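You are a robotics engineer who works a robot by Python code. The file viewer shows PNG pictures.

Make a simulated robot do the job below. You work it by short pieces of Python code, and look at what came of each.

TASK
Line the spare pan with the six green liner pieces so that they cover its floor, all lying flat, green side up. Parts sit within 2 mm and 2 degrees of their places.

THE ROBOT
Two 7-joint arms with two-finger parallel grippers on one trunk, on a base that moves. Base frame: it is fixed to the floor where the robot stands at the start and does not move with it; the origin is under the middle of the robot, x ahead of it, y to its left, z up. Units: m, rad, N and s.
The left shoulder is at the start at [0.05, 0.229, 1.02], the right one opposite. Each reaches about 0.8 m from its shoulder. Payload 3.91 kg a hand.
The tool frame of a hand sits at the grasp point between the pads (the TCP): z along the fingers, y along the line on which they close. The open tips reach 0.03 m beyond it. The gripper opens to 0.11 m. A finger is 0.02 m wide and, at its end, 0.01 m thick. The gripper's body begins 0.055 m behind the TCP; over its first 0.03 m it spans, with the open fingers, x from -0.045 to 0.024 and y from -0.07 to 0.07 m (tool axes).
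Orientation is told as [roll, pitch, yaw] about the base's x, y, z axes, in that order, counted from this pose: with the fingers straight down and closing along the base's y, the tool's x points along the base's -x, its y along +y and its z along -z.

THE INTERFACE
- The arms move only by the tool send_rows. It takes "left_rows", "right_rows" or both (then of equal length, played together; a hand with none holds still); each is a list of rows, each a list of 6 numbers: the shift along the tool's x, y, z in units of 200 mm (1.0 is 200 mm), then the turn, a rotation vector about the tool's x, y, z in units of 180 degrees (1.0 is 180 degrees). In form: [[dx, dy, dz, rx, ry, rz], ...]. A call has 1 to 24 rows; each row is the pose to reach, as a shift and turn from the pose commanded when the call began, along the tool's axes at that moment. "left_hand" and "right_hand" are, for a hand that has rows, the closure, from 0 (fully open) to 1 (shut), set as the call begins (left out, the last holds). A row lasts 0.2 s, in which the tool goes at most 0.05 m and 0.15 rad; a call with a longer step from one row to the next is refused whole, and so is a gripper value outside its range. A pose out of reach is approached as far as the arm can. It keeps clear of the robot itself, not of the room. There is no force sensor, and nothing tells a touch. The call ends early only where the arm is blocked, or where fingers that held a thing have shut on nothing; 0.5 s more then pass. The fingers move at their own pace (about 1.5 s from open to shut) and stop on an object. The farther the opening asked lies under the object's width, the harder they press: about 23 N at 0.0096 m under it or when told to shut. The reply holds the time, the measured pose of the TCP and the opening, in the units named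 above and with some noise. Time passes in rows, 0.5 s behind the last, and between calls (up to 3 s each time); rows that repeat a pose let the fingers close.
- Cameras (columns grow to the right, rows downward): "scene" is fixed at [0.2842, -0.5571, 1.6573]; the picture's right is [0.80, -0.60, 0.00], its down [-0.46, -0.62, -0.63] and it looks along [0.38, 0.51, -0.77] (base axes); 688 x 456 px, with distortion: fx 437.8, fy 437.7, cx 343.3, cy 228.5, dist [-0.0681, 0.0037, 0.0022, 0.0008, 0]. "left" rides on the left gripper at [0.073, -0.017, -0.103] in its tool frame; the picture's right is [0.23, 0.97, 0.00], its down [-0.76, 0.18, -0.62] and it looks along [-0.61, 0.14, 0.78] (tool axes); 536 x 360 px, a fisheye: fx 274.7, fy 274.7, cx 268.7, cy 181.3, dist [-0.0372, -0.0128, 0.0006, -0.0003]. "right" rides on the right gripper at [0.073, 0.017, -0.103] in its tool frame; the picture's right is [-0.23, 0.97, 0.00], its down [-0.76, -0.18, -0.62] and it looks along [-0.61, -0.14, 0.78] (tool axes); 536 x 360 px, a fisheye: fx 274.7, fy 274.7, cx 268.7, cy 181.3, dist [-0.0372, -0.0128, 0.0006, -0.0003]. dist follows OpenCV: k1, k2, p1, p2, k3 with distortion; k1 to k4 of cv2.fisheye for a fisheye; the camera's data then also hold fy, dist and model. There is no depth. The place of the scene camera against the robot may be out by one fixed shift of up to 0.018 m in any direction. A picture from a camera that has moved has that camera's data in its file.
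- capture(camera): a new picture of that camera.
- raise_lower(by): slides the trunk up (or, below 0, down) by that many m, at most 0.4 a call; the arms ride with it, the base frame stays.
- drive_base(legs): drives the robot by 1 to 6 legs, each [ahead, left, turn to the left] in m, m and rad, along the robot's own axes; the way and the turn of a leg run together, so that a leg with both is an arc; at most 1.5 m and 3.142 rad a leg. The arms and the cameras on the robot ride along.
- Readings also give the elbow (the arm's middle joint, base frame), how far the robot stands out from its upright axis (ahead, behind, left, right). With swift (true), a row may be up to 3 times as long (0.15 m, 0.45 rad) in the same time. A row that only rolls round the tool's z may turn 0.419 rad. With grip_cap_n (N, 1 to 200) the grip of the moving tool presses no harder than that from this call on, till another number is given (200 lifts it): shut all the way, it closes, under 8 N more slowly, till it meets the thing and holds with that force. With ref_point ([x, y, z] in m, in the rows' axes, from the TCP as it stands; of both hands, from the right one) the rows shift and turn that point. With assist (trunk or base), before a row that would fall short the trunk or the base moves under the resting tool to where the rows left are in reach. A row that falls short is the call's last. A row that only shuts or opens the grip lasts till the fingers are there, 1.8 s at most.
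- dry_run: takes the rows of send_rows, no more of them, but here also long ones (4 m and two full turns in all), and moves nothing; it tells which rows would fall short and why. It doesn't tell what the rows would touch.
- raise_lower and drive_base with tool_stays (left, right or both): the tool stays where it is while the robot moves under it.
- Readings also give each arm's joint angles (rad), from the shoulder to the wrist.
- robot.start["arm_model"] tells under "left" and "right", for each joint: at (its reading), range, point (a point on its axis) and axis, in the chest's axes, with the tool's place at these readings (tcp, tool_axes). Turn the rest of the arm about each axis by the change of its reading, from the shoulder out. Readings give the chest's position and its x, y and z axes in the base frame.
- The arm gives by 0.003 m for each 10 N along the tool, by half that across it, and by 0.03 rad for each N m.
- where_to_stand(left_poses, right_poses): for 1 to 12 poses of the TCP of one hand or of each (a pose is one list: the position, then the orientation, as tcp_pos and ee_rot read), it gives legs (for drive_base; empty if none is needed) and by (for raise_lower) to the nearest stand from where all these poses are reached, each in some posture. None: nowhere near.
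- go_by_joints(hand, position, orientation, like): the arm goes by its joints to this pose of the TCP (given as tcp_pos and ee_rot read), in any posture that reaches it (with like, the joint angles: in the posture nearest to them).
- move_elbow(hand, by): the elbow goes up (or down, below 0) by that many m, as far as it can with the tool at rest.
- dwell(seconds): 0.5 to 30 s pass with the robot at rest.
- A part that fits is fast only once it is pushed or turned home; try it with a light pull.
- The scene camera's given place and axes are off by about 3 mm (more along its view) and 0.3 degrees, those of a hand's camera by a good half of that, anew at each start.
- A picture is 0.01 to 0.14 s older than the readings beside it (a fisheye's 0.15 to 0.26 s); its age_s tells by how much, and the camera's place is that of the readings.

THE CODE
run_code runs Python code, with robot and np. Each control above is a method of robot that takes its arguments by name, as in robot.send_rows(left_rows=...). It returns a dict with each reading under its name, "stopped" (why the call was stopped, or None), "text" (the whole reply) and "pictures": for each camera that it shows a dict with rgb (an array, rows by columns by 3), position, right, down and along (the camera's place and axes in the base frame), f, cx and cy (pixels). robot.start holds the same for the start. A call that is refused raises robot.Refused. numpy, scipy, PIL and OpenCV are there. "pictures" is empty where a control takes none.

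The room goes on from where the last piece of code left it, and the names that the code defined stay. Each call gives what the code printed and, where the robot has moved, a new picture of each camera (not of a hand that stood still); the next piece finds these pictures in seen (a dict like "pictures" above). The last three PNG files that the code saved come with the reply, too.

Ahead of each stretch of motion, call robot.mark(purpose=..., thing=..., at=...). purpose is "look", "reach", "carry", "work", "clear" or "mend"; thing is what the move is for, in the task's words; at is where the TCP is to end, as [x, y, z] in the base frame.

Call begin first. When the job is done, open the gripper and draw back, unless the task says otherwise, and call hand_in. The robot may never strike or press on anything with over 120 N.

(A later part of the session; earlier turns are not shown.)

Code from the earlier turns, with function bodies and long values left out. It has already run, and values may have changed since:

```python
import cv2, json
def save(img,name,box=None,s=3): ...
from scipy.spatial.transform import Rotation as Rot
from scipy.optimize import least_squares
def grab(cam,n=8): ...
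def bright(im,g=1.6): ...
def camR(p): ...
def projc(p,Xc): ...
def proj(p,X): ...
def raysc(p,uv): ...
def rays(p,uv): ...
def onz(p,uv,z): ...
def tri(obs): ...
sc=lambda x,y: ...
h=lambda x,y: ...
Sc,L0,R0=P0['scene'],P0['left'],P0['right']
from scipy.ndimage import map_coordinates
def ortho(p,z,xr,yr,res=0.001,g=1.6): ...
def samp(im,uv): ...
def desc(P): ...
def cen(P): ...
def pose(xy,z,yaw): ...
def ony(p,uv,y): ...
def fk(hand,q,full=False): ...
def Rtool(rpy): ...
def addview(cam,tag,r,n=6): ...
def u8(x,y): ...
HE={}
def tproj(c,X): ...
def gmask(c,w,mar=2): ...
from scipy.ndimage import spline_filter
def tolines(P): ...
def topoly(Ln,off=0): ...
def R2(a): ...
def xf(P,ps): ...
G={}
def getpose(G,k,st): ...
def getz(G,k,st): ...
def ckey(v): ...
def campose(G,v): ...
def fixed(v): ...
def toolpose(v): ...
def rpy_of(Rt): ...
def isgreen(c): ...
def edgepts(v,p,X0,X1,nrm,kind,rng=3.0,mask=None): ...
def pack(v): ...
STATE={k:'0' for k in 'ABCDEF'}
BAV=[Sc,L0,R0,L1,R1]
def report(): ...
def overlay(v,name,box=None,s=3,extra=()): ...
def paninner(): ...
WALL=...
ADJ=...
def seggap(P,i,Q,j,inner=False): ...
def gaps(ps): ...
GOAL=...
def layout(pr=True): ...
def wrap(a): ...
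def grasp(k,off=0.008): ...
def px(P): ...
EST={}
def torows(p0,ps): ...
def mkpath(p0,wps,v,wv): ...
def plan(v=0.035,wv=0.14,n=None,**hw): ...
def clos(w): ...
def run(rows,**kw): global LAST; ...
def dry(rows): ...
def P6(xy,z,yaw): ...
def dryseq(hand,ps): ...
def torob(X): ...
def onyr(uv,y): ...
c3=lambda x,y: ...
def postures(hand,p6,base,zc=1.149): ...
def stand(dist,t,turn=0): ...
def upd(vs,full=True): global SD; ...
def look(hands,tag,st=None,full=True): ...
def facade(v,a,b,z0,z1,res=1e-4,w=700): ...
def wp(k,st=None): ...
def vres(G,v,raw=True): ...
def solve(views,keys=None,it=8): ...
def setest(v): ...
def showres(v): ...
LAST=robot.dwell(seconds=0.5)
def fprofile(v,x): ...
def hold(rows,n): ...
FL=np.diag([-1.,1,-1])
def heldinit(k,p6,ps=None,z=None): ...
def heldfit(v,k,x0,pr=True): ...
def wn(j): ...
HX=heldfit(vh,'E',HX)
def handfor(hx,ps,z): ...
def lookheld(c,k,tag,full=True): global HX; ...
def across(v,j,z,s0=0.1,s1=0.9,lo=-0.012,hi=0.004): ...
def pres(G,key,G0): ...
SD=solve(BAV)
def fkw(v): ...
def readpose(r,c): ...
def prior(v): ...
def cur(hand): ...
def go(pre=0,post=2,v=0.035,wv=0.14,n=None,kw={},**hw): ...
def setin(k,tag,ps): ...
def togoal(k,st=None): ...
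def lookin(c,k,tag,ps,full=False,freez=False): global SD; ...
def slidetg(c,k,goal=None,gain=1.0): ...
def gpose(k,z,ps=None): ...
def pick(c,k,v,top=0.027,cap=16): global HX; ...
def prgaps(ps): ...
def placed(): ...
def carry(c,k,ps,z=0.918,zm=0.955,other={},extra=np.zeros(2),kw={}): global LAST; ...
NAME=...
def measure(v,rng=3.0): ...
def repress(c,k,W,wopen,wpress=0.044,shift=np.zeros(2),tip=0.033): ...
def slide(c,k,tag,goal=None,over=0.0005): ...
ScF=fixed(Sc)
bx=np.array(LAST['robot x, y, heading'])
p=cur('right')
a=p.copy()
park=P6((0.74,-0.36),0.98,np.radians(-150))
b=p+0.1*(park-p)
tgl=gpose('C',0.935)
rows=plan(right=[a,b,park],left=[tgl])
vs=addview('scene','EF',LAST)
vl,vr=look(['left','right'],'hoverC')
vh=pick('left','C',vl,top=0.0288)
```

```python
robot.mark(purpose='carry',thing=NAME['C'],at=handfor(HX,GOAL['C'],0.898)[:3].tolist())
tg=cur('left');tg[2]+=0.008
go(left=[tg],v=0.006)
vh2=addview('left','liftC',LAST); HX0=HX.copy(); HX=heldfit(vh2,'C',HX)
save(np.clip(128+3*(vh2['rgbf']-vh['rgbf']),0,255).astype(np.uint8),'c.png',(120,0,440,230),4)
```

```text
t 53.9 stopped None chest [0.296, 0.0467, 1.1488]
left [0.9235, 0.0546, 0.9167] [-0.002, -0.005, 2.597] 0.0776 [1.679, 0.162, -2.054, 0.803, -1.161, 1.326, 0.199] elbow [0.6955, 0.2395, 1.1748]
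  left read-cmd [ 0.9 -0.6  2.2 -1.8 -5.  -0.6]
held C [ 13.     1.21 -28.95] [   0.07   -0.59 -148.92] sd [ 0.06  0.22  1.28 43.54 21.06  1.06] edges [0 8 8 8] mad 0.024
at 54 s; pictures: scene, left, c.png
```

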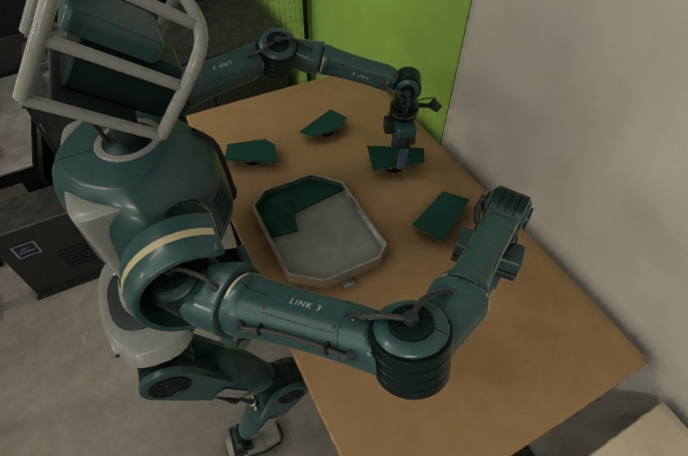

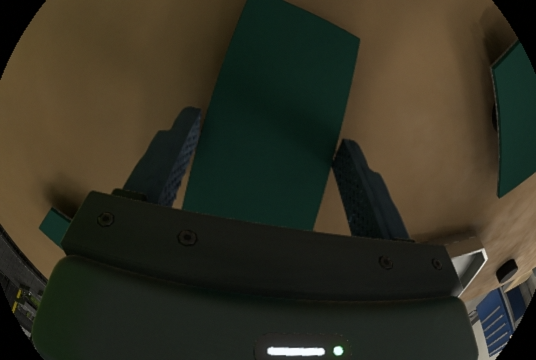

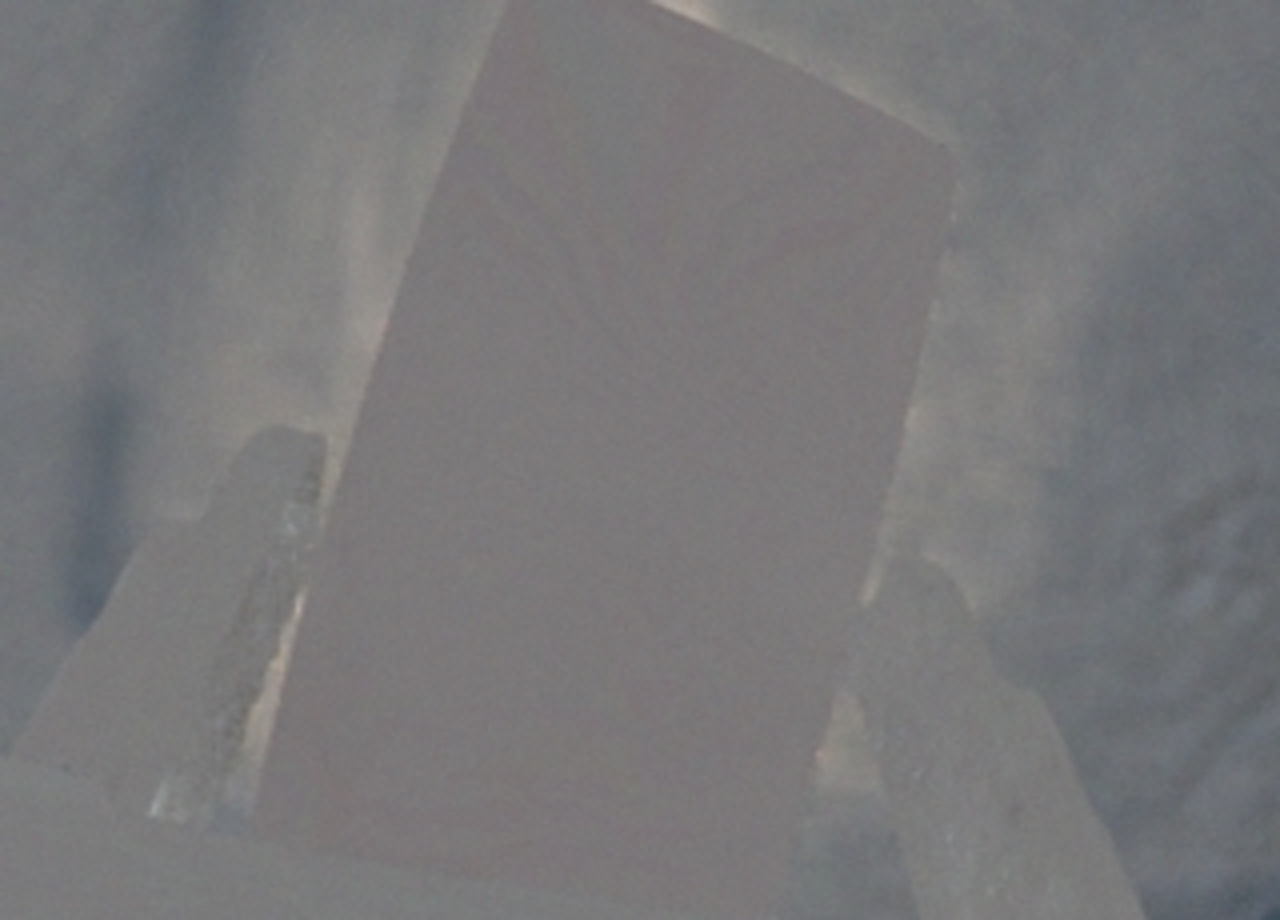

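```python
def heldfit(v,k,x0,pr=True,sig=(.002,.002,.0004,.006,.006,.02)):
    c=v['cam']; p=dict(v); p['position']=FL@HE[c][0]; p['right'],p['down'],p['along']=(FL@HE[c][1]).T
    Ln=G['sh',k]; P=np.c_[topoly(Ln),np.zeros(len(Ln))]; x=x0.copy(); m=gmask(c,v['w'],1)
    first=v['tag'].startswith('grip')
    if first: sig=(.003,.003,.002,.008,.008,.05)
    for rng in((5,2.5,1.5) if first else (1.5,1.25)):
        R=Rot.from_euler('xyz',x[3:]).as_matrix(); Pw=P@R.T+x[:3]; O=[]
        for i in range(len(P)):
            e=edgepts(v,p,Pw[i],Pw[(i+1)%len(P)],R@[np.cos(Ln[i,0]),np.sin(Ln[i,0]),0],'plate',rng,m)
            if e is not None: O.append(np.c_[e,np.full(len(e),i)])
        O=np.concatenate(O); d=rays(p,O[:,:2]); L=Ln[O[:,4].astype(int)]
        def res(x):
            R=Rot.from_euler('xyz',x[3:]).as_matrix(); o=(p['position']-x[:3])@R; dd=d@R
            z=-G['tg',][0]*((dd[:,0]*np.cos(L[:,0])+dd[:,1]*np.sin(L[:,0]))<0)
            X=o+dd*((z-o[2])/dd[:,2])[:,None]
            return np.r_[((X[:,0]*np.cos(L[:,0])+X[:,1]*np.sin(L[:,0])-L[:,1])*O[:,2]-G['bias',c][0])*O[:,3]/0.15,(x-x0)/sig]
        s=least_squares(res,x,loss='cauchy',f_scale=2,x_scale=[1e-3]*3+[1e-2]*3); x=s.x
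    if pr: print('held',k,(x[:3]*1000).round(2),np.degrees(x[3:]).round(2),'sd',(np.sqrt(np.diag(np.linalg.inv(s.jac.T@s.jac)))*1000).round(2),'edges',np.bincount(O[:,4].astype(int)),'mad',round(np.median(abs(s.fun[:-6]))*.15,3))
    Pw=P@Rot.from_euler('xyz',x[3:]).as_matrix().T+x[:3]
    X=np.concatenate([np.linspace(Pw[i],Pw[(i+1)%len(Pw)],20) for i in range(len(Pw))])
    mm=np.zeros((360,536),np.uint8); cv2.fillPoly(mm,[np.round(proj(p,X)).astype(np.int32)],1)
    v['mask']=gmask(c,v['w'])|cv2.dilate(mm,np.ones((5,5),np.uint8))
    return x
del STATE['C']
gC=GOAL['C']+np.r_[-wn(3)*0.001-wn(5)*0.003,0]
p=cur('left'); tg=handfor(HX,gC,0.921); b=p+0.1*(tg-p); b[2]=0.935; mid=(p+tg)/2; mid[2]=0.945; print(np.degrees([p[5],tg[5]]))
rows=plan(left=[b,mid,tg],wv=0.145); print(len(rows['left_rows'])); dry(rows)
go(left=[b,mid,tg],wv=0.145)
vl,W=lookheld('left','C','overC'); layout(False); togoal('E');togoal('F'); prgaps({**placed(),'C':W[[0,1,5]]})
overlay(vl,'a.png',(0,0,536,280),3,[(xf(topoly(G['sh','C']),W[[0,1,5]]),W[2])])
```

```text
[148.7899 -11.0763]
21
every row is in reach
t 58.7 stopped None chest [0.296, 0.0467, 1.1488]
left [0.661, 0.02, 0.9225] [0.002, -0.001, -0.191] 0.0776 [1.806, 0.367, -1.934, 1.983, -1.473, 1.234, -1.592] elbow [0.6876, 0.3012, 1.2108]
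  left read-cmd [ 0.4 -0.3  1.9  1.9 -0.2  2. ]
held C [ 12.59   1.32 -28.92] [   0.07   -0.57 -148.98] sd [0.96 0.13 0.39 6.   5.85 1.02] edges [0 1 0 8] mad 0.029
tool by vision [ 0.6595  0.0194  0.9223  0.0019 -0.0016 -0.1894] corr [-0.8 -0.8 -0.7 -0.3 -1.4  1.9]
plate [0.6722 0.0184 0.8934] [   0.0249   -0.4402 -159.8315] to goal mm/deg [-2.04 -3.57] 0.17
wall gap, joint gap mm [1.1821 1.1653] rms 0.216
E off goal mm [0.32 0.18] |0.37| deg 0.16 max corner 0.58
F off goal mm [ 0.21 -0.18] |0.28| deg 0.07 max corner 0.36
{('C', 0, 'wall'): [2.4, 2.8], ('E', 0, 'wall'): [0.9, 0.8], ('E', 1, 'wall'): [0.9, 1.2], ('E', 2, 'wall'): [1.1, 1.5], ('F', 1, 'wall'): [0.3, 1.1], ('F', 2, 'wall'): [1.1, 1.0], ('F', 3, 'wall'): [1.3, 1.4], ('F', 4, 'E'): [1.1, 1.0], ('C', 2, 'E'): [0.3, 0.2], ('C', 1, 'F'): [4.6, 4.9]}
at 59 s; pictures: scene, left, a.png
```

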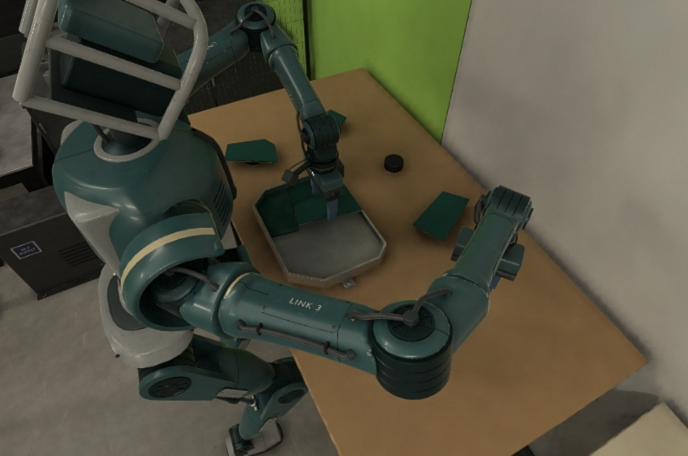

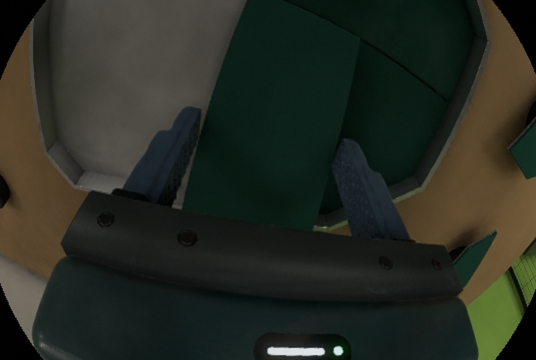

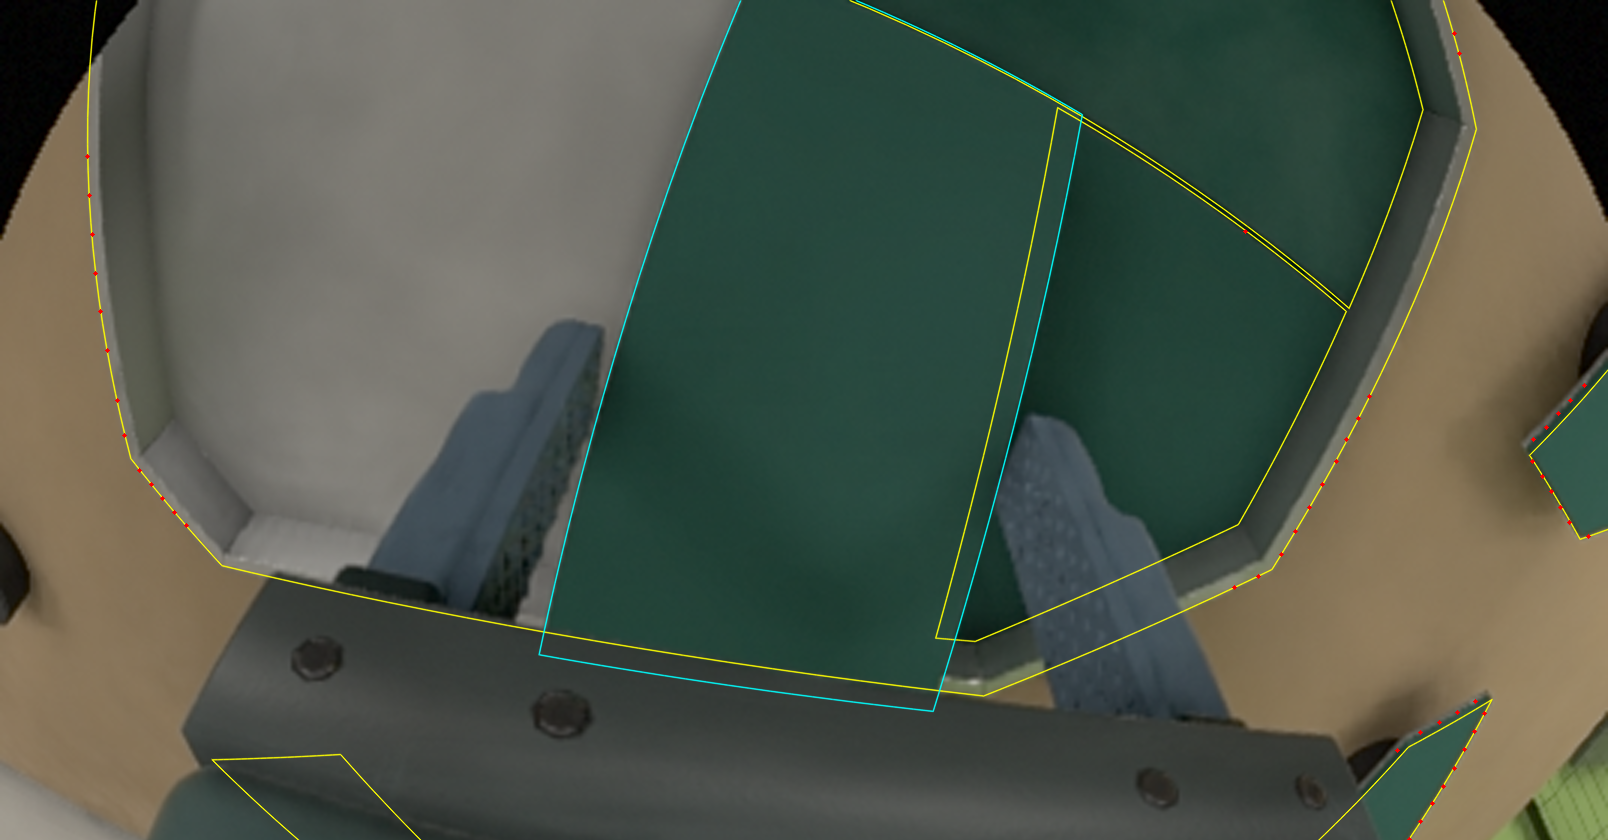

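```python
HX=heldfit(vh2,'C',np.array([.013,.00121,-.02895,0,np.radians(-.45),np.radians(-148.92)])); HXC=HX.copy()
def lookheld2(c,k,tag,hx):
    global HX
    v=addview(c,tag,LAST); v['st']=dict(STATE)
    try: heldfit(v,k,hx)
    except Exception as e: print('no held fit',e)
    BAV.append(v); upd([v],False)
    t,Rt=toolpose(v); p=np.r_[t,rpy_of(Rt)]; print('tool by vision',p,'corr',(G[ckey(v)]*1000).round(1))
    Rh=Rot.from_euler('xyz',p[3:]); W=np.r_[p[:3]+Rh.apply(hx[:3]),(Rh*Rot.from_euler('xyz',hx[3:])).as_euler('xyz')]
    print('plate',W[:3],np.degrees(W[3:]),'to goal mm/deg',((W[:2]-GOAL[k][:2])*1000).round(2),np.degrees(wrap(W[5]-GOAL[k][2])).round(2))
    w,a=gaps({**placed(),k:W[[0,1,5]]}); print({kk:(x*1000).round(1).tolist() for kk,x in {**w,**a}.items() if k in kk})
    return v,W
def corr(c,W,goal,ztop):
    EST.clear(); tg=cur(c); da=wrap(goal[2]-W[5]); tg[:2]=goal[:2]+R2(da)@(tg[:2]-W[:2]); tg[5]+=da; tg[2]+=ztop-W[2]; return tg
t,Rt=toolpose(vl); p=np.r_[t,rpy_of(Rt)]; Rh=Rot.from_euler('xyz',p[3:]); W=np.r_[p[:3]+Rh.apply(HX[:3]),(Rh*Rot.from_euler('xyz',HX[3:])).as_euler('xyz')]
tg=corr('left',W,GOAL['C']+np.r_[-wn(3)*0.0004-wn(5)*0.0005,0],G['z','in'][0]+0.008)
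go(left=[tg],v=0.007)
vl,W=lookheld2('left','C','nearC',HXC)
overlay(vl,'a.png',(0,0,536,280),3,[(xf(topoly(G['sh','C']),W[[0,1,5]]),W[2])]);save(bright(vl['rgbf']*1.8,1.5),'c.png',(120,0,440,230),5)
```

```text
held C [ 13.02   1.22 -29.  ] [  -0.03   -0.55 -148.93] sd [0.03 0.05 0.19 5.14 3.58 0.74] edges [0 8 8 8] mad 0.023
t 60.2 stopped None chest [0.296, 0.0468, 1.1494]
left [0.6622, 0.024, 0.8997] [0.002, -0.001, -0.191] 0.0776 [1.777, 0.363, -1.979, 1.977, -1.518, 1.19, -1.587] elbow [0.6899, 0.3011, 1.2002]
  left read-cmd [ 0.4 -0.3  1.1  0.3  0.1  5.9]
held C [ 13.02   1.21 -29.  ] [  -0.02   -0.55 -149.03] sd [1.98 0.3  0.4  6.   6.   1.06] edges [0 0 0 8] mad 0.054
tool by vision [ 0.6608  0.0232  0.9004  0.0025  0.0005 -0.1897] corr [-0.6 -0.7 -0.8  2.2  0.1  1.6]
plate [0.6738 0.022  0.8714] [  -0.1649   -0.5029 -159.7973] to goal mm/deg [-0.44 -0.  ] 0.2
{('C', 0, 'wall'): [1.3, 1.8], ('C', 2, 'E'): [0.5, 0.4], ('C', 1, 'F'): [0.8, 1.2]}
at 60 s; pictures: scene, left, a.png, c.png
```

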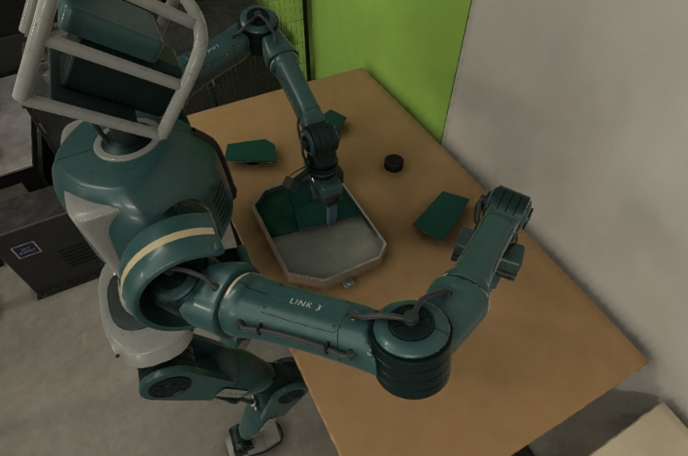

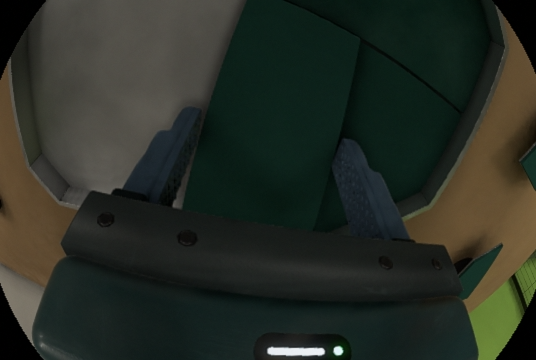

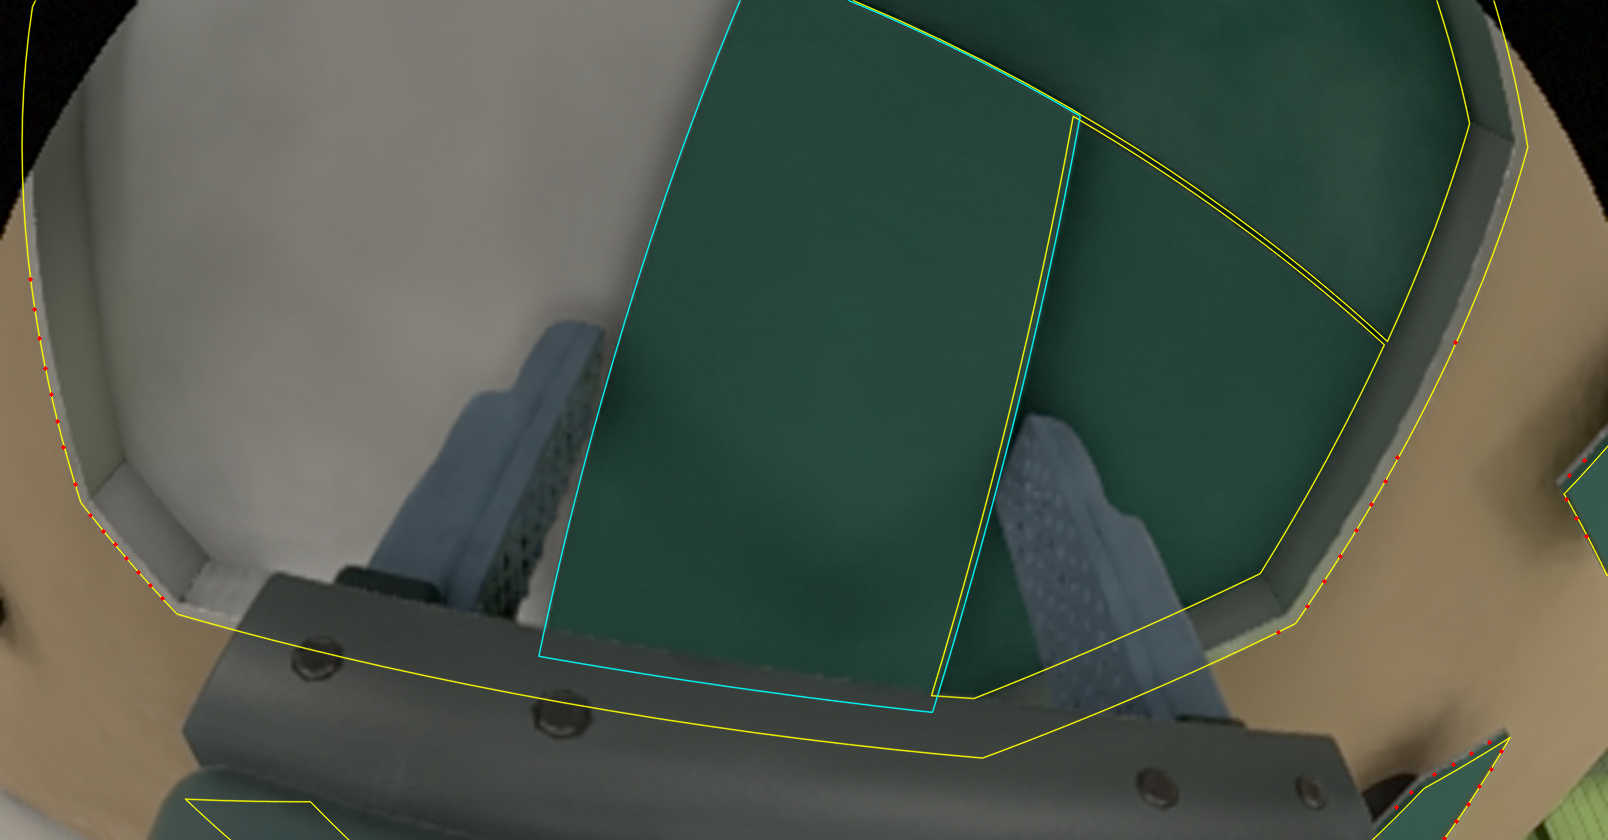

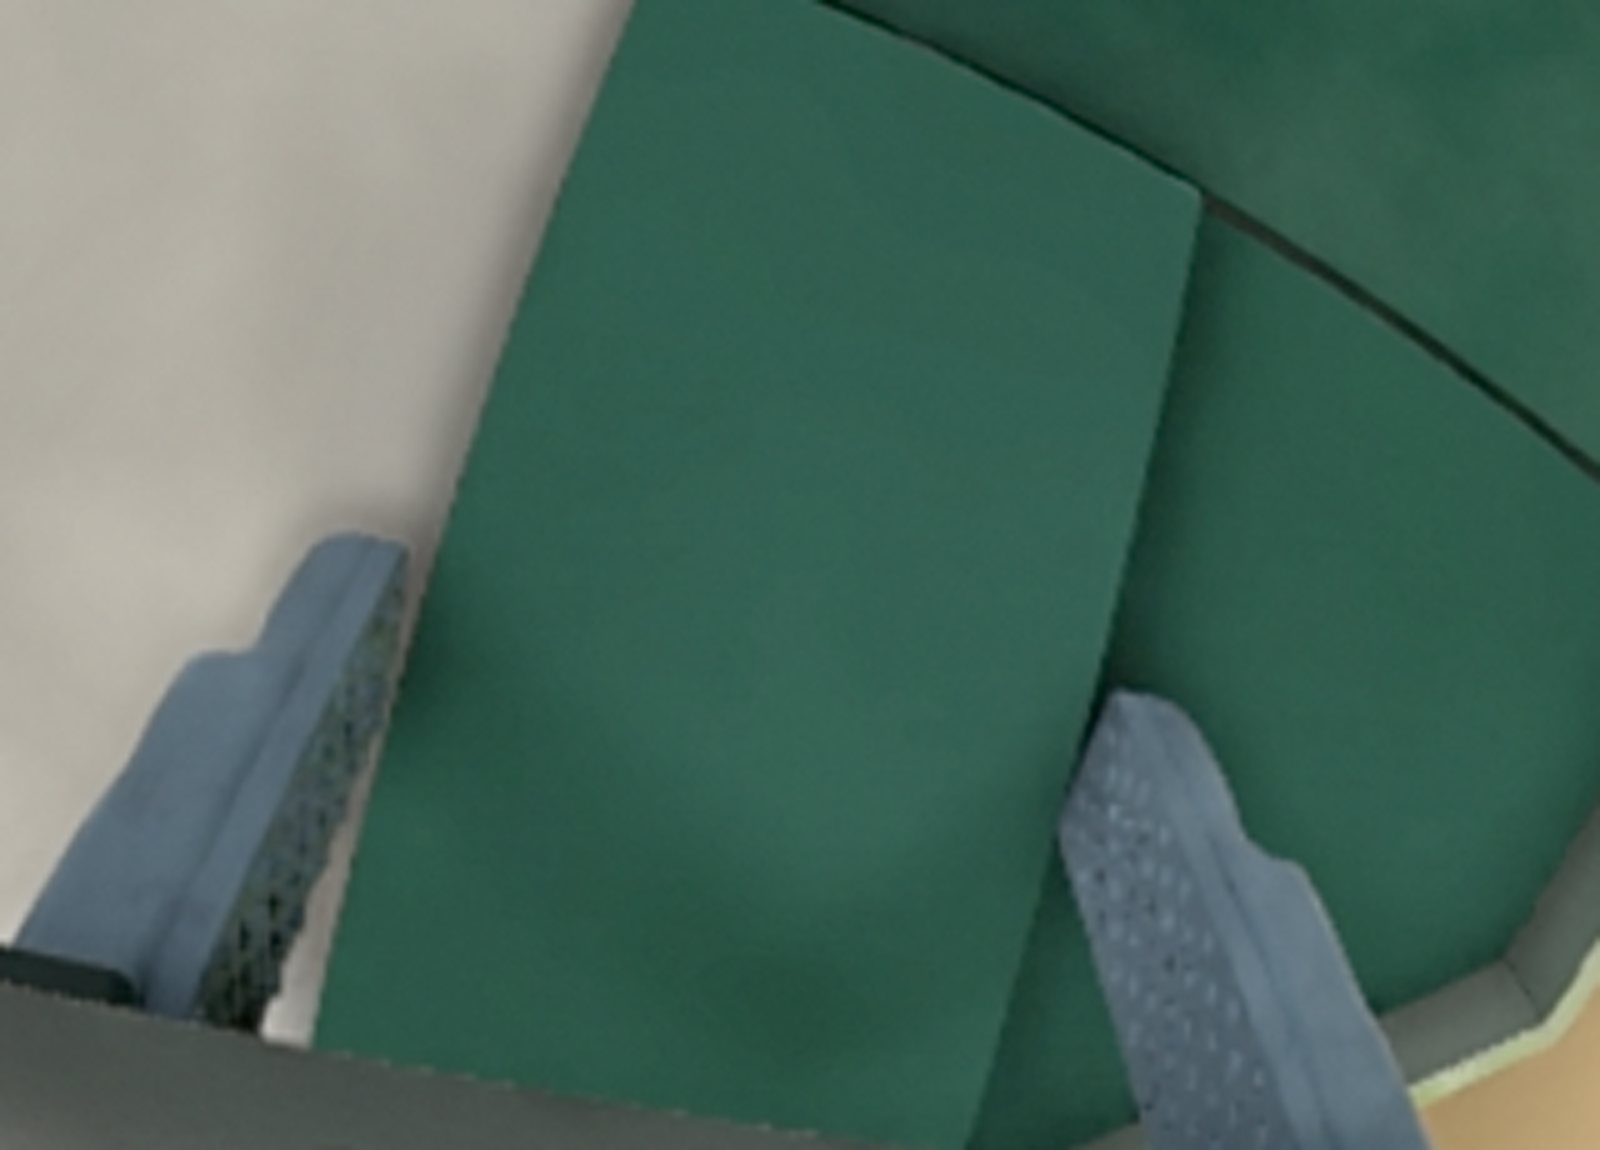

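```python
tg=cur('left'); tg[0]+=0.0005; tg[1]-=0.0001; tg[2]-=0.0023; tg[5]-=0.002
go(left=[tg],n=1,post=1)
robot.mark(purpose='clear',thing=NAME['C'],at=[tg[0],tg[1],0.925])
tg=cur('left'); tg[2]+=0.028
go(left=[tg],pre=3,v=0.015,kw=dict(left_hand=clos(0.095)))
vl=lookin('left','C','finC',GOAL['C']); prgaps(placed())
overlay(vl,'a.png',(0,0,536,280),3,[(xf(topoly(G['sh','C']),GOAL['C']),G['z','in'][0])]);save(bright(vl['rgbf']*1.8,1.5),'c.png',(140,0,500,240),4)
```

```text
t 60.9 stopped None chest [0.296, 0.0467, 1.1494]
left [0.6628, 0.0232, 0.8996] [0.002, 0.0, -0.202] 0.0776 [1.773, 0.363, -1.981, 1.977, -1.522, 1.189, -1.595] elbow [0.6916, 0.3012, 1.2028]
  left read-cmd [-0.1 -0.2  2.1  1.   1.  -1.8]
t 63.1 stopped None chest [0.2959, 0.0467, 1.1494]
left [0.6615, 0.0257, 0.9262] [0.002, 0.0, -0.202] 0.0944 [1.819, 0.38, -1.937, 1.99, -1.463, 1.234, -1.613] elbow [0.6882, 0.3091, 1.216]
  left read-cmd [-0.1  0.8  1.1  2.  -0.1 -3.2]
tool by vision [0.6602 0.0242 0.9261] [ 0.0009 -0.0061 -0.2016] corr [-1.7 -0.2 -1.2 -2.3 -5.7  0.7] z in [0.8644] sd [0.07 0.08 1.11]
C off goal mm [-1.81  0.97] |2.05| deg -0.97 max corner 3.13
{('C', 0, 'wall'): [3.9, 2.4], ('E', 0, 'wall'): [0.9, 0.8], ('E', 1, 'wall'): [0.9, 1.2], ('E', 2, 'wall'): [1.1, 1.5], ('F', 1, 'wall'): [0.3, 1.1], ('F', 2, 'wall'): [1.1, 1.0], ('F', 3, 'wall'): [1.3, 1.4], ('F', 4, 'E'): [1.1, 1.0], ('C', 2, 'E'): [-0.8, -2.0], ('C', 1, 'F'): [1.4, -1.1]}
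at 63 s; pictures: scene, left, a.png, c.png
```

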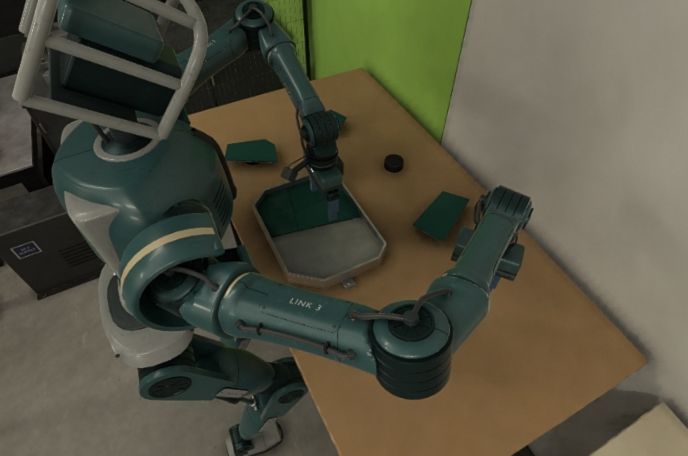

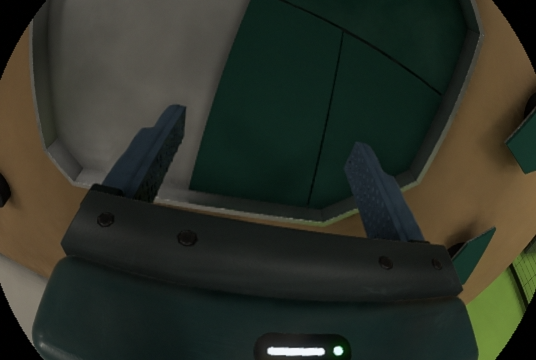

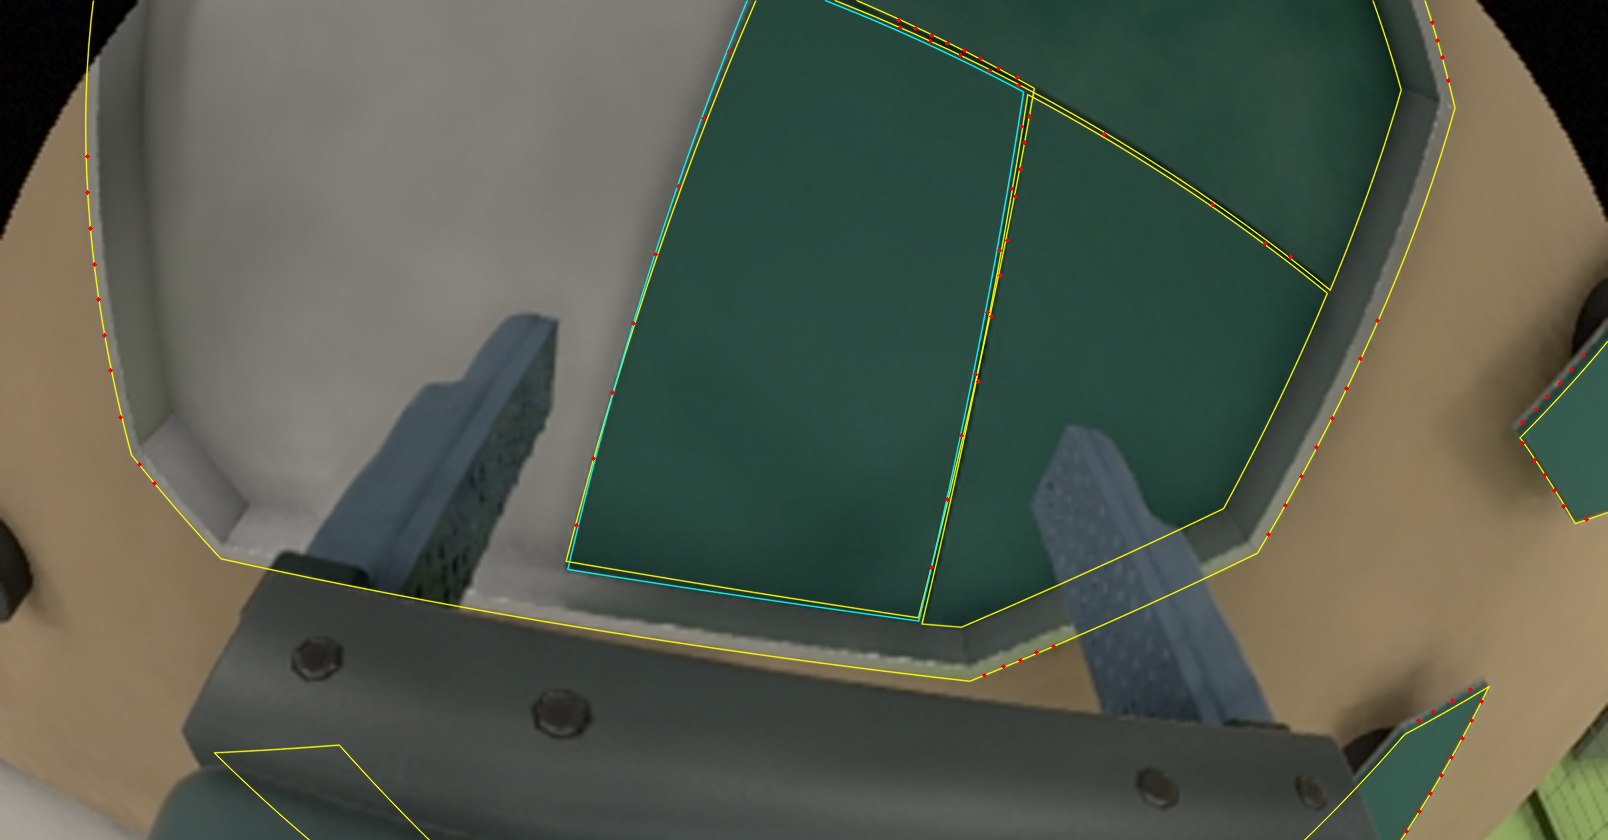

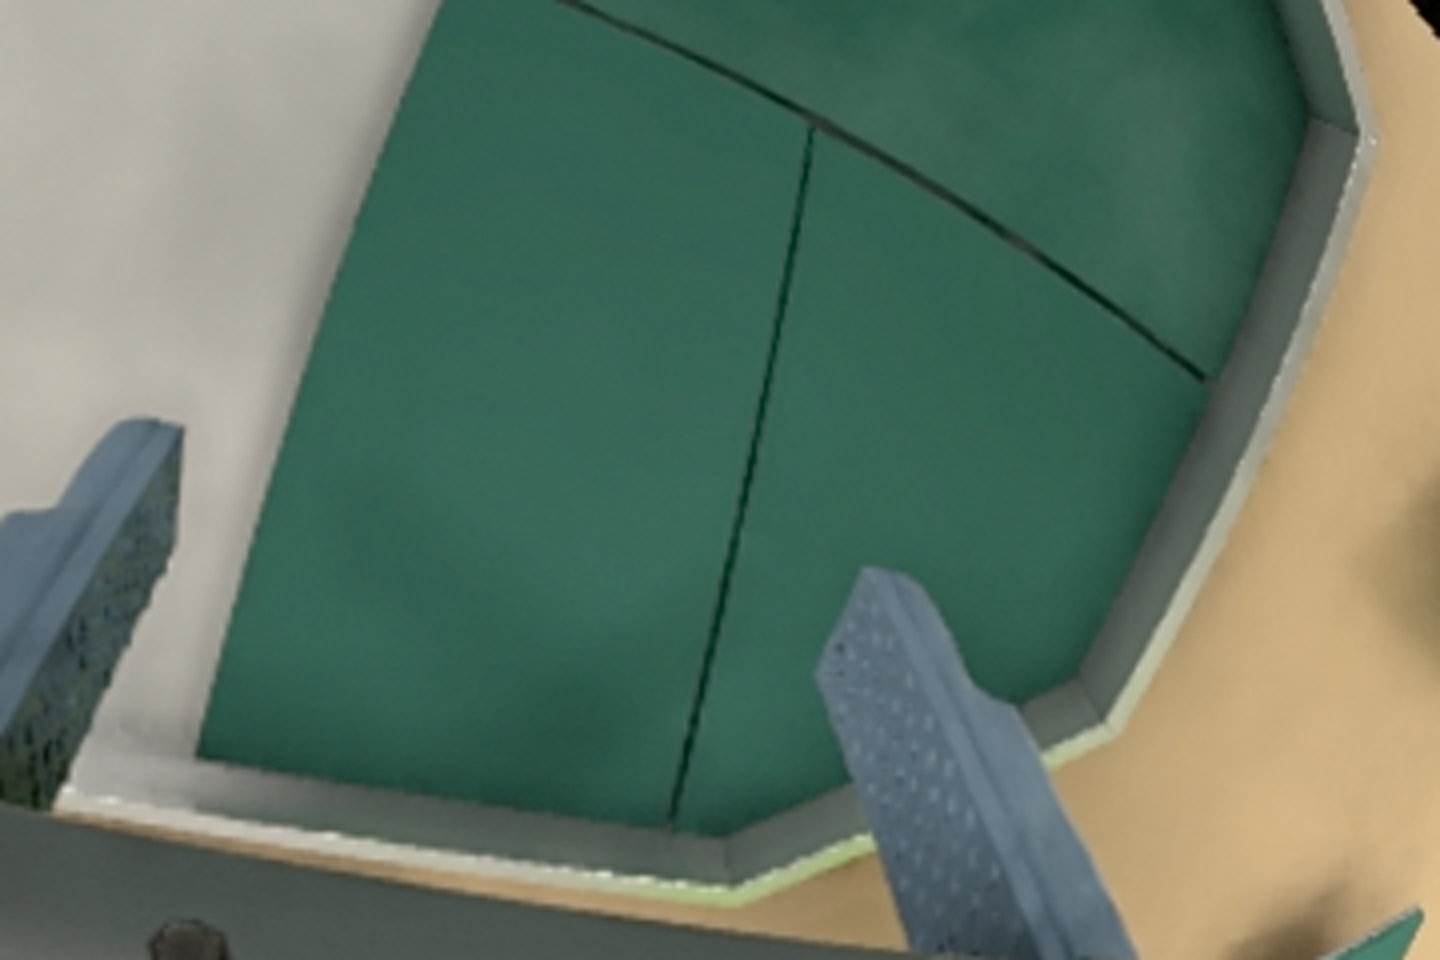

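```python
def edgepts(v,p,X0,X1,nrm,kind,rng=3.0,mask=None):
    if 'spl' not in v: v['spl']=[spline_filter(v['rgbf'][...,c].astype(float)) for c in range(3)]
    if mask is None:
        if 'mask' not in v: v['mask']=gmask(v['cam'],v['w']) if v['cam']!='scene' else np.zeros(v['rgbf'].shape[:2],np.uint8)
        mask=v['mask']
    H,W=mask.shape
    s=np.linspace(0,1,60); u=proj(p,X0+s[:,None]*(X1-X0)); cl=np.r_[0,np.cumsum(np.linalg.norm(np.diff(u,axis=0),axis=1))]
    if cl[-1]<6 or cl[-1]>3000: return None
    s=np.interp(np.arange(2,cl[-1]-2,1.0),cl,s); X=X0+s[:,None]*(X1-X0); e=(X1-X0)/np.linalg.norm(X1-X0)
    u=proj(p,X); t=proj(p,X+e*1e-4)-u; t/=np.linalg.norm(t,axis=1,keepdims=True); n=np.stack([t[:,1],-t[:,0]],1)
    dn=((proj(p,X+nrm*1e-4)-u)*n).sum(1)/1e-4; n*=np.sign(dn)[:,None]; dn=np.abs(dn)
    ok=(u[:,0]>5)&(u[:,0]<W-6)&(u[:,1]>5)&(u[:,1]<H-6)&(((X-p['position'])@p['along'])/np.linalg.norm(X-p['position'],axis=1)>0.4)
    if ok.sum()<2: return None
    u,n,dn=u[ok],n[ok],dn[ok]
    o=np.arange(-rng-3,rng+3.01,0.125); U=u[:,None]+o[None,:,None]*n[:,None]
    Cc=np.stack([map_coordinates(v['spl'][c],[U[...,1],U[...,0]],order=3,prefilter=False,mode='nearest') for c in range(3)],-1)
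    if kind in('seam','wall'): Cc=uniform_filter1d(Cc,5,axis=0)
    sig={'plate':Cc[...,0]*0.7+Cc[...,1]*0.3,'out':-Cc[...,2],'in':Cc.mean(-1),'seam':-(Cc[...,1]*.6+Cc[...,2]*.4),'wall':Cc[...,0]*0.7+Cc[...,1]*0.3}[kind]
    g=np.zeros_like(sig); g[:,6:-6]=sig[:,12:]-sig[:,:-12]
    gg=g.copy(); gg[:,np.abs(o)>rng]=-1e3
    if kind in('plate','wall'): gg[~np.roll(isgreen(Cc),16,1)]=-1e3
    j=np.clip(gg.argmax(1),24,len(o)-25); I=np.arange(len(j))
    a,b,c=g[I,j-1],g[I,j],g[I,j+1]
    off=o[j]+0.125*np.clip(0.5*(a-c)/np.minimum(a-2*b+c,-1e-9),-1,1)
    ok=(gg[I,j]>(5 if kind in('seam','wall') else 9))&(b>=a)&(b>=c)
    ci,co=Cc[I,j-20],Cc[I,j+22]
    if kind in('plate','seam','wall'): ok&=isgreen(ci)
    if kind=='plate': ok&=~isgreen(co)
    if kind=='out': ok&=(co[:,0]>1.3*co[:,2])
    if kind=='in': ok&=~isgreen(ci)
    for dd in(-1.5,1.5):
        q=np.round(u+(off+dd)[:,None]*n).astype(int); ok&=mask[np.clip(q[:,1],0,H-1),np.clip(q[:,0],0,W-1)]==0
    if ok.sum()<2: return None
    u,n,dn,off=u[ok],n[ok],dn[ok],off[ok]
    out=[]
    for ii in np.array_split(np.arange(len(u)),int(np.clip(len(u)//6,1,8))):
        m=ii[len(ii)//2]; out.append([*(u[m]+np.median(off[ii])*n[m]),dn[m],min(1,np.sqrt(len(ii)/8))])
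    return np.array(out)
from scipy.ndimage import uniform_filter1d
def measure(v,rng=3.0):
    p=fixed(v); obs=[]; inp={k:xf(topoly(G['sh',k]),getpose(G,k,s)) for k,s in v['st'].items() if s!='0'}
    for k,st in v['st'].items():
        ps=getpose(G,k,st); z=getz(G,k,st); Ln=G['sh',k]
        for kind0 in (('out','in') if k=='pan' else ('plate',)):
            Pw=xf(topoly(Ln,-G['tw',][0] if kind0=='in' else 0),ps)
            for i in range(len(Pw)):
                if (k,i) in v.get('skip',()): continue
                nr=np.array([np.cos(Ln[i,0]+ps[2]),np.sin(Ln[i,0]+ps[2]),0]); X0=np.r_[Pw[i],z];X1=np.r_[Pw[(i+1)%len(Pw)],z]
                face=(p['position']-X0)@nr/(p['position'][2]-z); kinds=[kind0]
                if kind0=='in' and face<-0.05: continue
                if kind0=='plate' and st!='0':
                    wj=[j for kk,ii,j in WALL if(kk,ii)==(k,i)]
                    if wj and seggap(Pw,i,paninner(),wj[0],True).min()<0.004+max(0,face)*0.017: kinds=['wall'] if face<-0.3 else []
                    nb=[(m,j) for kk,ii,m,j in ADJ if(kk,ii)==(k,i)]+[(kk,ii) for kk,ii,m,j in ADJ if(m,j)==(k,i)]
                    near=[m in inp and seggap(Pw,i,inp[m],j).min()<0.005 for m,j in nb]
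                    if any(near): kinds=['seam']+([] if all(near) else ['plate'])
                for kind in kinds:
                    dz=np.array([0,0,G['tg',][0]*(kind=='plate' and face>0)]); A_,B_=X0,X1
                    if kind=='plate' and 'seam' in kinds:
                        m,j=nb[near.index(True)]; L=np.linalg.norm(X1-X0); e=(X1-X0)/L
                        ss=np.clip(sorted((inp[m][[j,(j+1)%len(inp[m])]]-X0[:2])@e[:2]),0,L)
                        A_,B_=(X0,X0+e*(ss[0]-.003)) if ss[0]>L-ss[1] else (X0+e*(ss[1]+.003),X1)
                    e=edgepts(v,p,A_-dz,B_-dz,nr,kind,rng)
                    if e is None: continue
                    wt=0.5 if kind in('seam','wall') else 0.4 if (kind!='in' and face>0.1) else 1
                    if kind=='seam':
                        e=e[e[:,2]>900]
                        if len(e)==0: continue
                    obs.append(dict(k=k,st=st,i=i,kind=kind,uv=e[:,:2],ray=raysc(v,e[:,:2]),dn=e[:,2],w=e[:,3]*wt,face=face))
    v['obs']=obs; pack(v)
SEAMB=-0.25
def vres(G,v,raw=True):
    t,R=campose(G,v); out=[]
    for (k,st,kind),ii,ray,dn,w in v['gr']:
        ps=getpose(G,k,st); z=getz(G,k,st); Ln=G['sh',k][ii]
        nx,ny=np.cos(Ln[:,0]+ps[2]),np.sin(Ln[:,0]+ps[2])
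        d=ray@R.T
        if kind=='plate': z=z-G['tg',][0]*((d[:,0]*nx+d[:,1]*ny)<0)
        X=t[:2]+d[:,:2]*((z-t[2])/d[:,2])[:,None]-ps[:2]
        e=X[:,0]*nx+X[:,1]*ny-Ln[:,1]+(G['tw',][0] if kind=='in' else 0)
        out.append(e*dn-(G['bias',v['cam']][0] if kind in('plate','wall') else SEAMB if kind=='seam' else G['bias','pan'][0]*(1 if kind=='out' else -1)))
    return np.concatenate(out) if out else np.zeros(0)
G['ps','C','finC']=GOAL['C'].copy(); G[ckey(vl)][:]=0
for rng in(3,2,1.5):
    measure(vl,rng); solve([vl],[ckey(vl),('ps','C','finC')])
def refit():
    global SD
    for v in BAV: measure(v,1.5)
    SD=solve(BAV); layout(False)
    print({k:G[k] for k in G if k[0] in('z','bias','tg')})
    for k in placed(): togoal(k)
    prgaps(placed())
refit(); showres(vl)
overlay(vl,'a.png',(0,0,536,280),3)
```

```text
wall gap, joint gap mm [1.2822 1.428 ] rms 0.2
{('z', 'stand'): array([0.8777]), ('z', 'rim'): array([0.8792]), ('z', 'in'): array([0.8653]), ('bias', 'scene'): array([0.0136]), ('bias', 'left'): array([0.1084]), ('bias', 'right'): array([0.0999]), ('tg',): array([0.0031]), ('bias', 'pan'): array([0.0259])}
E off goal mm [0.48 0.43] |0.65| deg 0.27 max corner 0.97
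F off goal mm [0.23 0.03] |0.23| deg 0.14 max corner 0.38
C off goal mm [0.23 0.12] |0.26| deg -0.23 max corner 0.56
{('C', 0, 'wall'): [1.1, 0.9], ('E', 0, 'wall'): [0.5, 0.7], ('E', 1, 'wall'): [0.9, 1.3], ('E', 2, 'wall'): [1.4, 1.9], ('F', 1, 'wall'): [0.6, 1.3], ('F', 2, 'wall'): [1.1, 1.0], ('F', 3, 'wall'): [1.1, 1.3], ('F', 4, 'E'): [1.5, 1.5], ('C', 2, 'E'): [1.2, 0.8], ('C', 1, 'F'): [1.8, 0.9]}
('A', '0', 'plate') 0 [ 0.25  0.19 -0.03  0.06  0.01  0.03]
('A', '0', 'plate') 1 [-0.11 -0.1  -0.12 -0.16 -0.21]
('A', '0', 'plate') 2 [-0.16]
('B', '0', 'plate') 0 [ 0.2   0.13  0.12 -0.01]
('B', '0', 'plate') 4 [-0.08 -0.08 -0.07 -0.09 -0.06 -0.07 -0.01 -0.03]
('pan', '0', 'out') 1 [-0.12  0.09 -0.14 -0.01 -0.02 -0.22 -0.21  0.06]
('pan', '0', 'out') 2 [-0.01  0.04]
('pan', '0', 'out') 4 [ 0.09  0.01  0.06 -0.12  0.13]
('pan', '0', 'out') 5 [-0.    0.08 -0.03 -0.06  0.09  0.09 -0.   -0.16]
('pan', '0', 'out') 6 [ 0.03  0.15 -0.01  0.09]
('E', 'finE', 'wall') 0 [-0.1  -0.03  0.17  0.01  0.17  0.05 -0.03  0.12]
('E', 'finE', 'seam') 4 [ 0.02 -0.    0.03 -0.01 -0.02  0.14  0.1   0.11]
('F', 'finF', 'seam') 0 [0.12 0.13 0.26 0.32 0.23 0.25 0.31 0.26]
('F', 'finF', 'seam') 4 [ 0.1   0.1   0.16  0.14  0.02  0.14  0.17 -0.03]
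('F', 'finF', 'wall') 1 [0.44]
('F', 'finF', 'wall') 2 [0.17 0.15 0.21 0.35]
('F', 'finF', 'wall') 3 [-0.02  0.09  0.11  0.13 -0.19 -0.1   0.06  0.2 ]
('C', 'finC', 'wall') 0 [0.17 0.25 0.2  0.07 0.02 0.13 0.05 0.13]
('C', 'finC', 'seam') 1 [ 0.08  0.02  0.01  0.08  0.08  0.06 -0.09 -0.1 ]
('C', 'finC', 'seam') 2 [ 0.12  0.12  0.12  0.11  0.1   0.18  0.04 -0.21]
('C', 'finC', 'plate') 3 [-0.06  0.05 -0.01  0.01 -0.01 -0.    0.05  0.04]
at 63 s; pictures: a.png
```

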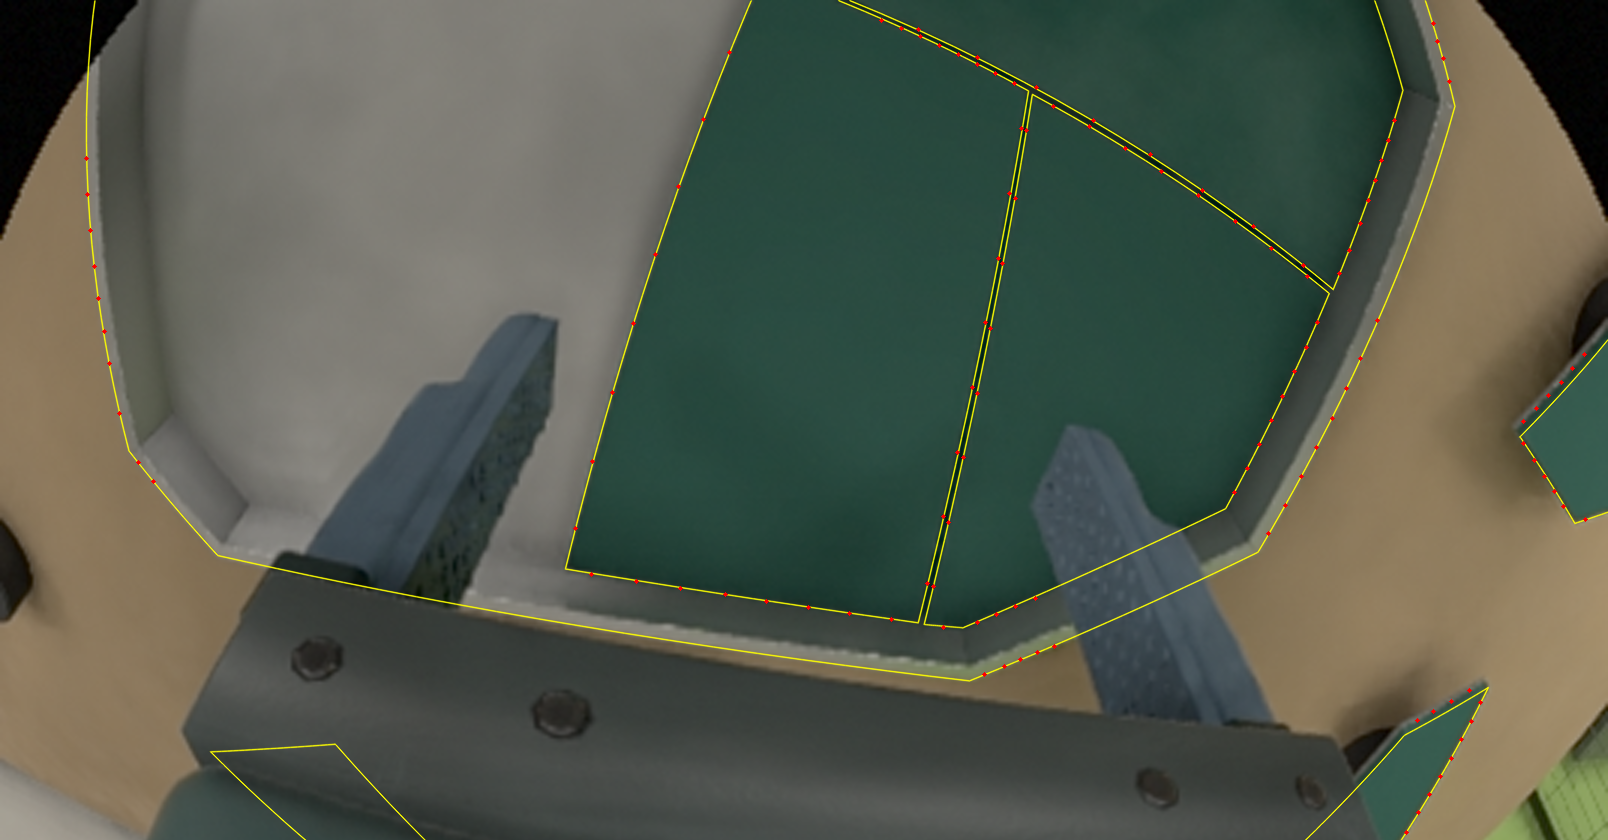

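```python
SEAMB=-0.1
setest(vl); p=cur('left'); tg=gpose('A',0.935); mid=(p+tg)/2; mid[2]=0.95; mid[0]+=0.015
rows=plan(left=[mid,tg],wv=0.145); print(len(rows['left_rows'])); t=robot.dry_run(**rows)['text']; print(t)
if 'every row' in t:
    robot.mark(purpose='reach',thing=NAME['A'],at=gpose('A',0.905)[:3].tolist())
    go(left=[mid,tg],wv=0.145)
    vl,=look(['left'],'hoverA'); layout(False); print(G['z','stand'],G['z','in'],G['z','rim'],*desc(topoly(G['sh','A'])))
    overlay(vl,'a.png',(0,0,536,280),3)
```

```text
21
every row is in reach
t 67.8 stopped None chest [0.2959, 0.0462, 1.1506]
left [0.6205, 0.3179, 0.9359] [-0.002, -0.004, 2.577] 0.0944 [2.019, 1.606, -2.115, 2.459, -1.655, 1.525, 0.478] elbow [0.4528, 0.5661, 1.1428]
  left read-cmd [ 1.2 -0.7  2.1 -1.5 -3.3  1.1]
left tool by vision [0.6213 0.317  0.9355] [ 0.0011 -0.0034  2.5784] corr [ 0.8 -0.6 -1.7 -2.2  1.5  0.5]
wall gap, joint gap mm [1.2105 1.4731] rms 0.148
[0.8778] [0.8654] [0.8793] len [144.4  71.   38.3 103.9  63.8] ang [ 95.3  74.8 140.3 129.8  99.8] dir [ -39.7   65.5  105.2  155.4 -124.4] area 106.7
at 68 s; pictures: scene, left, a.png
```

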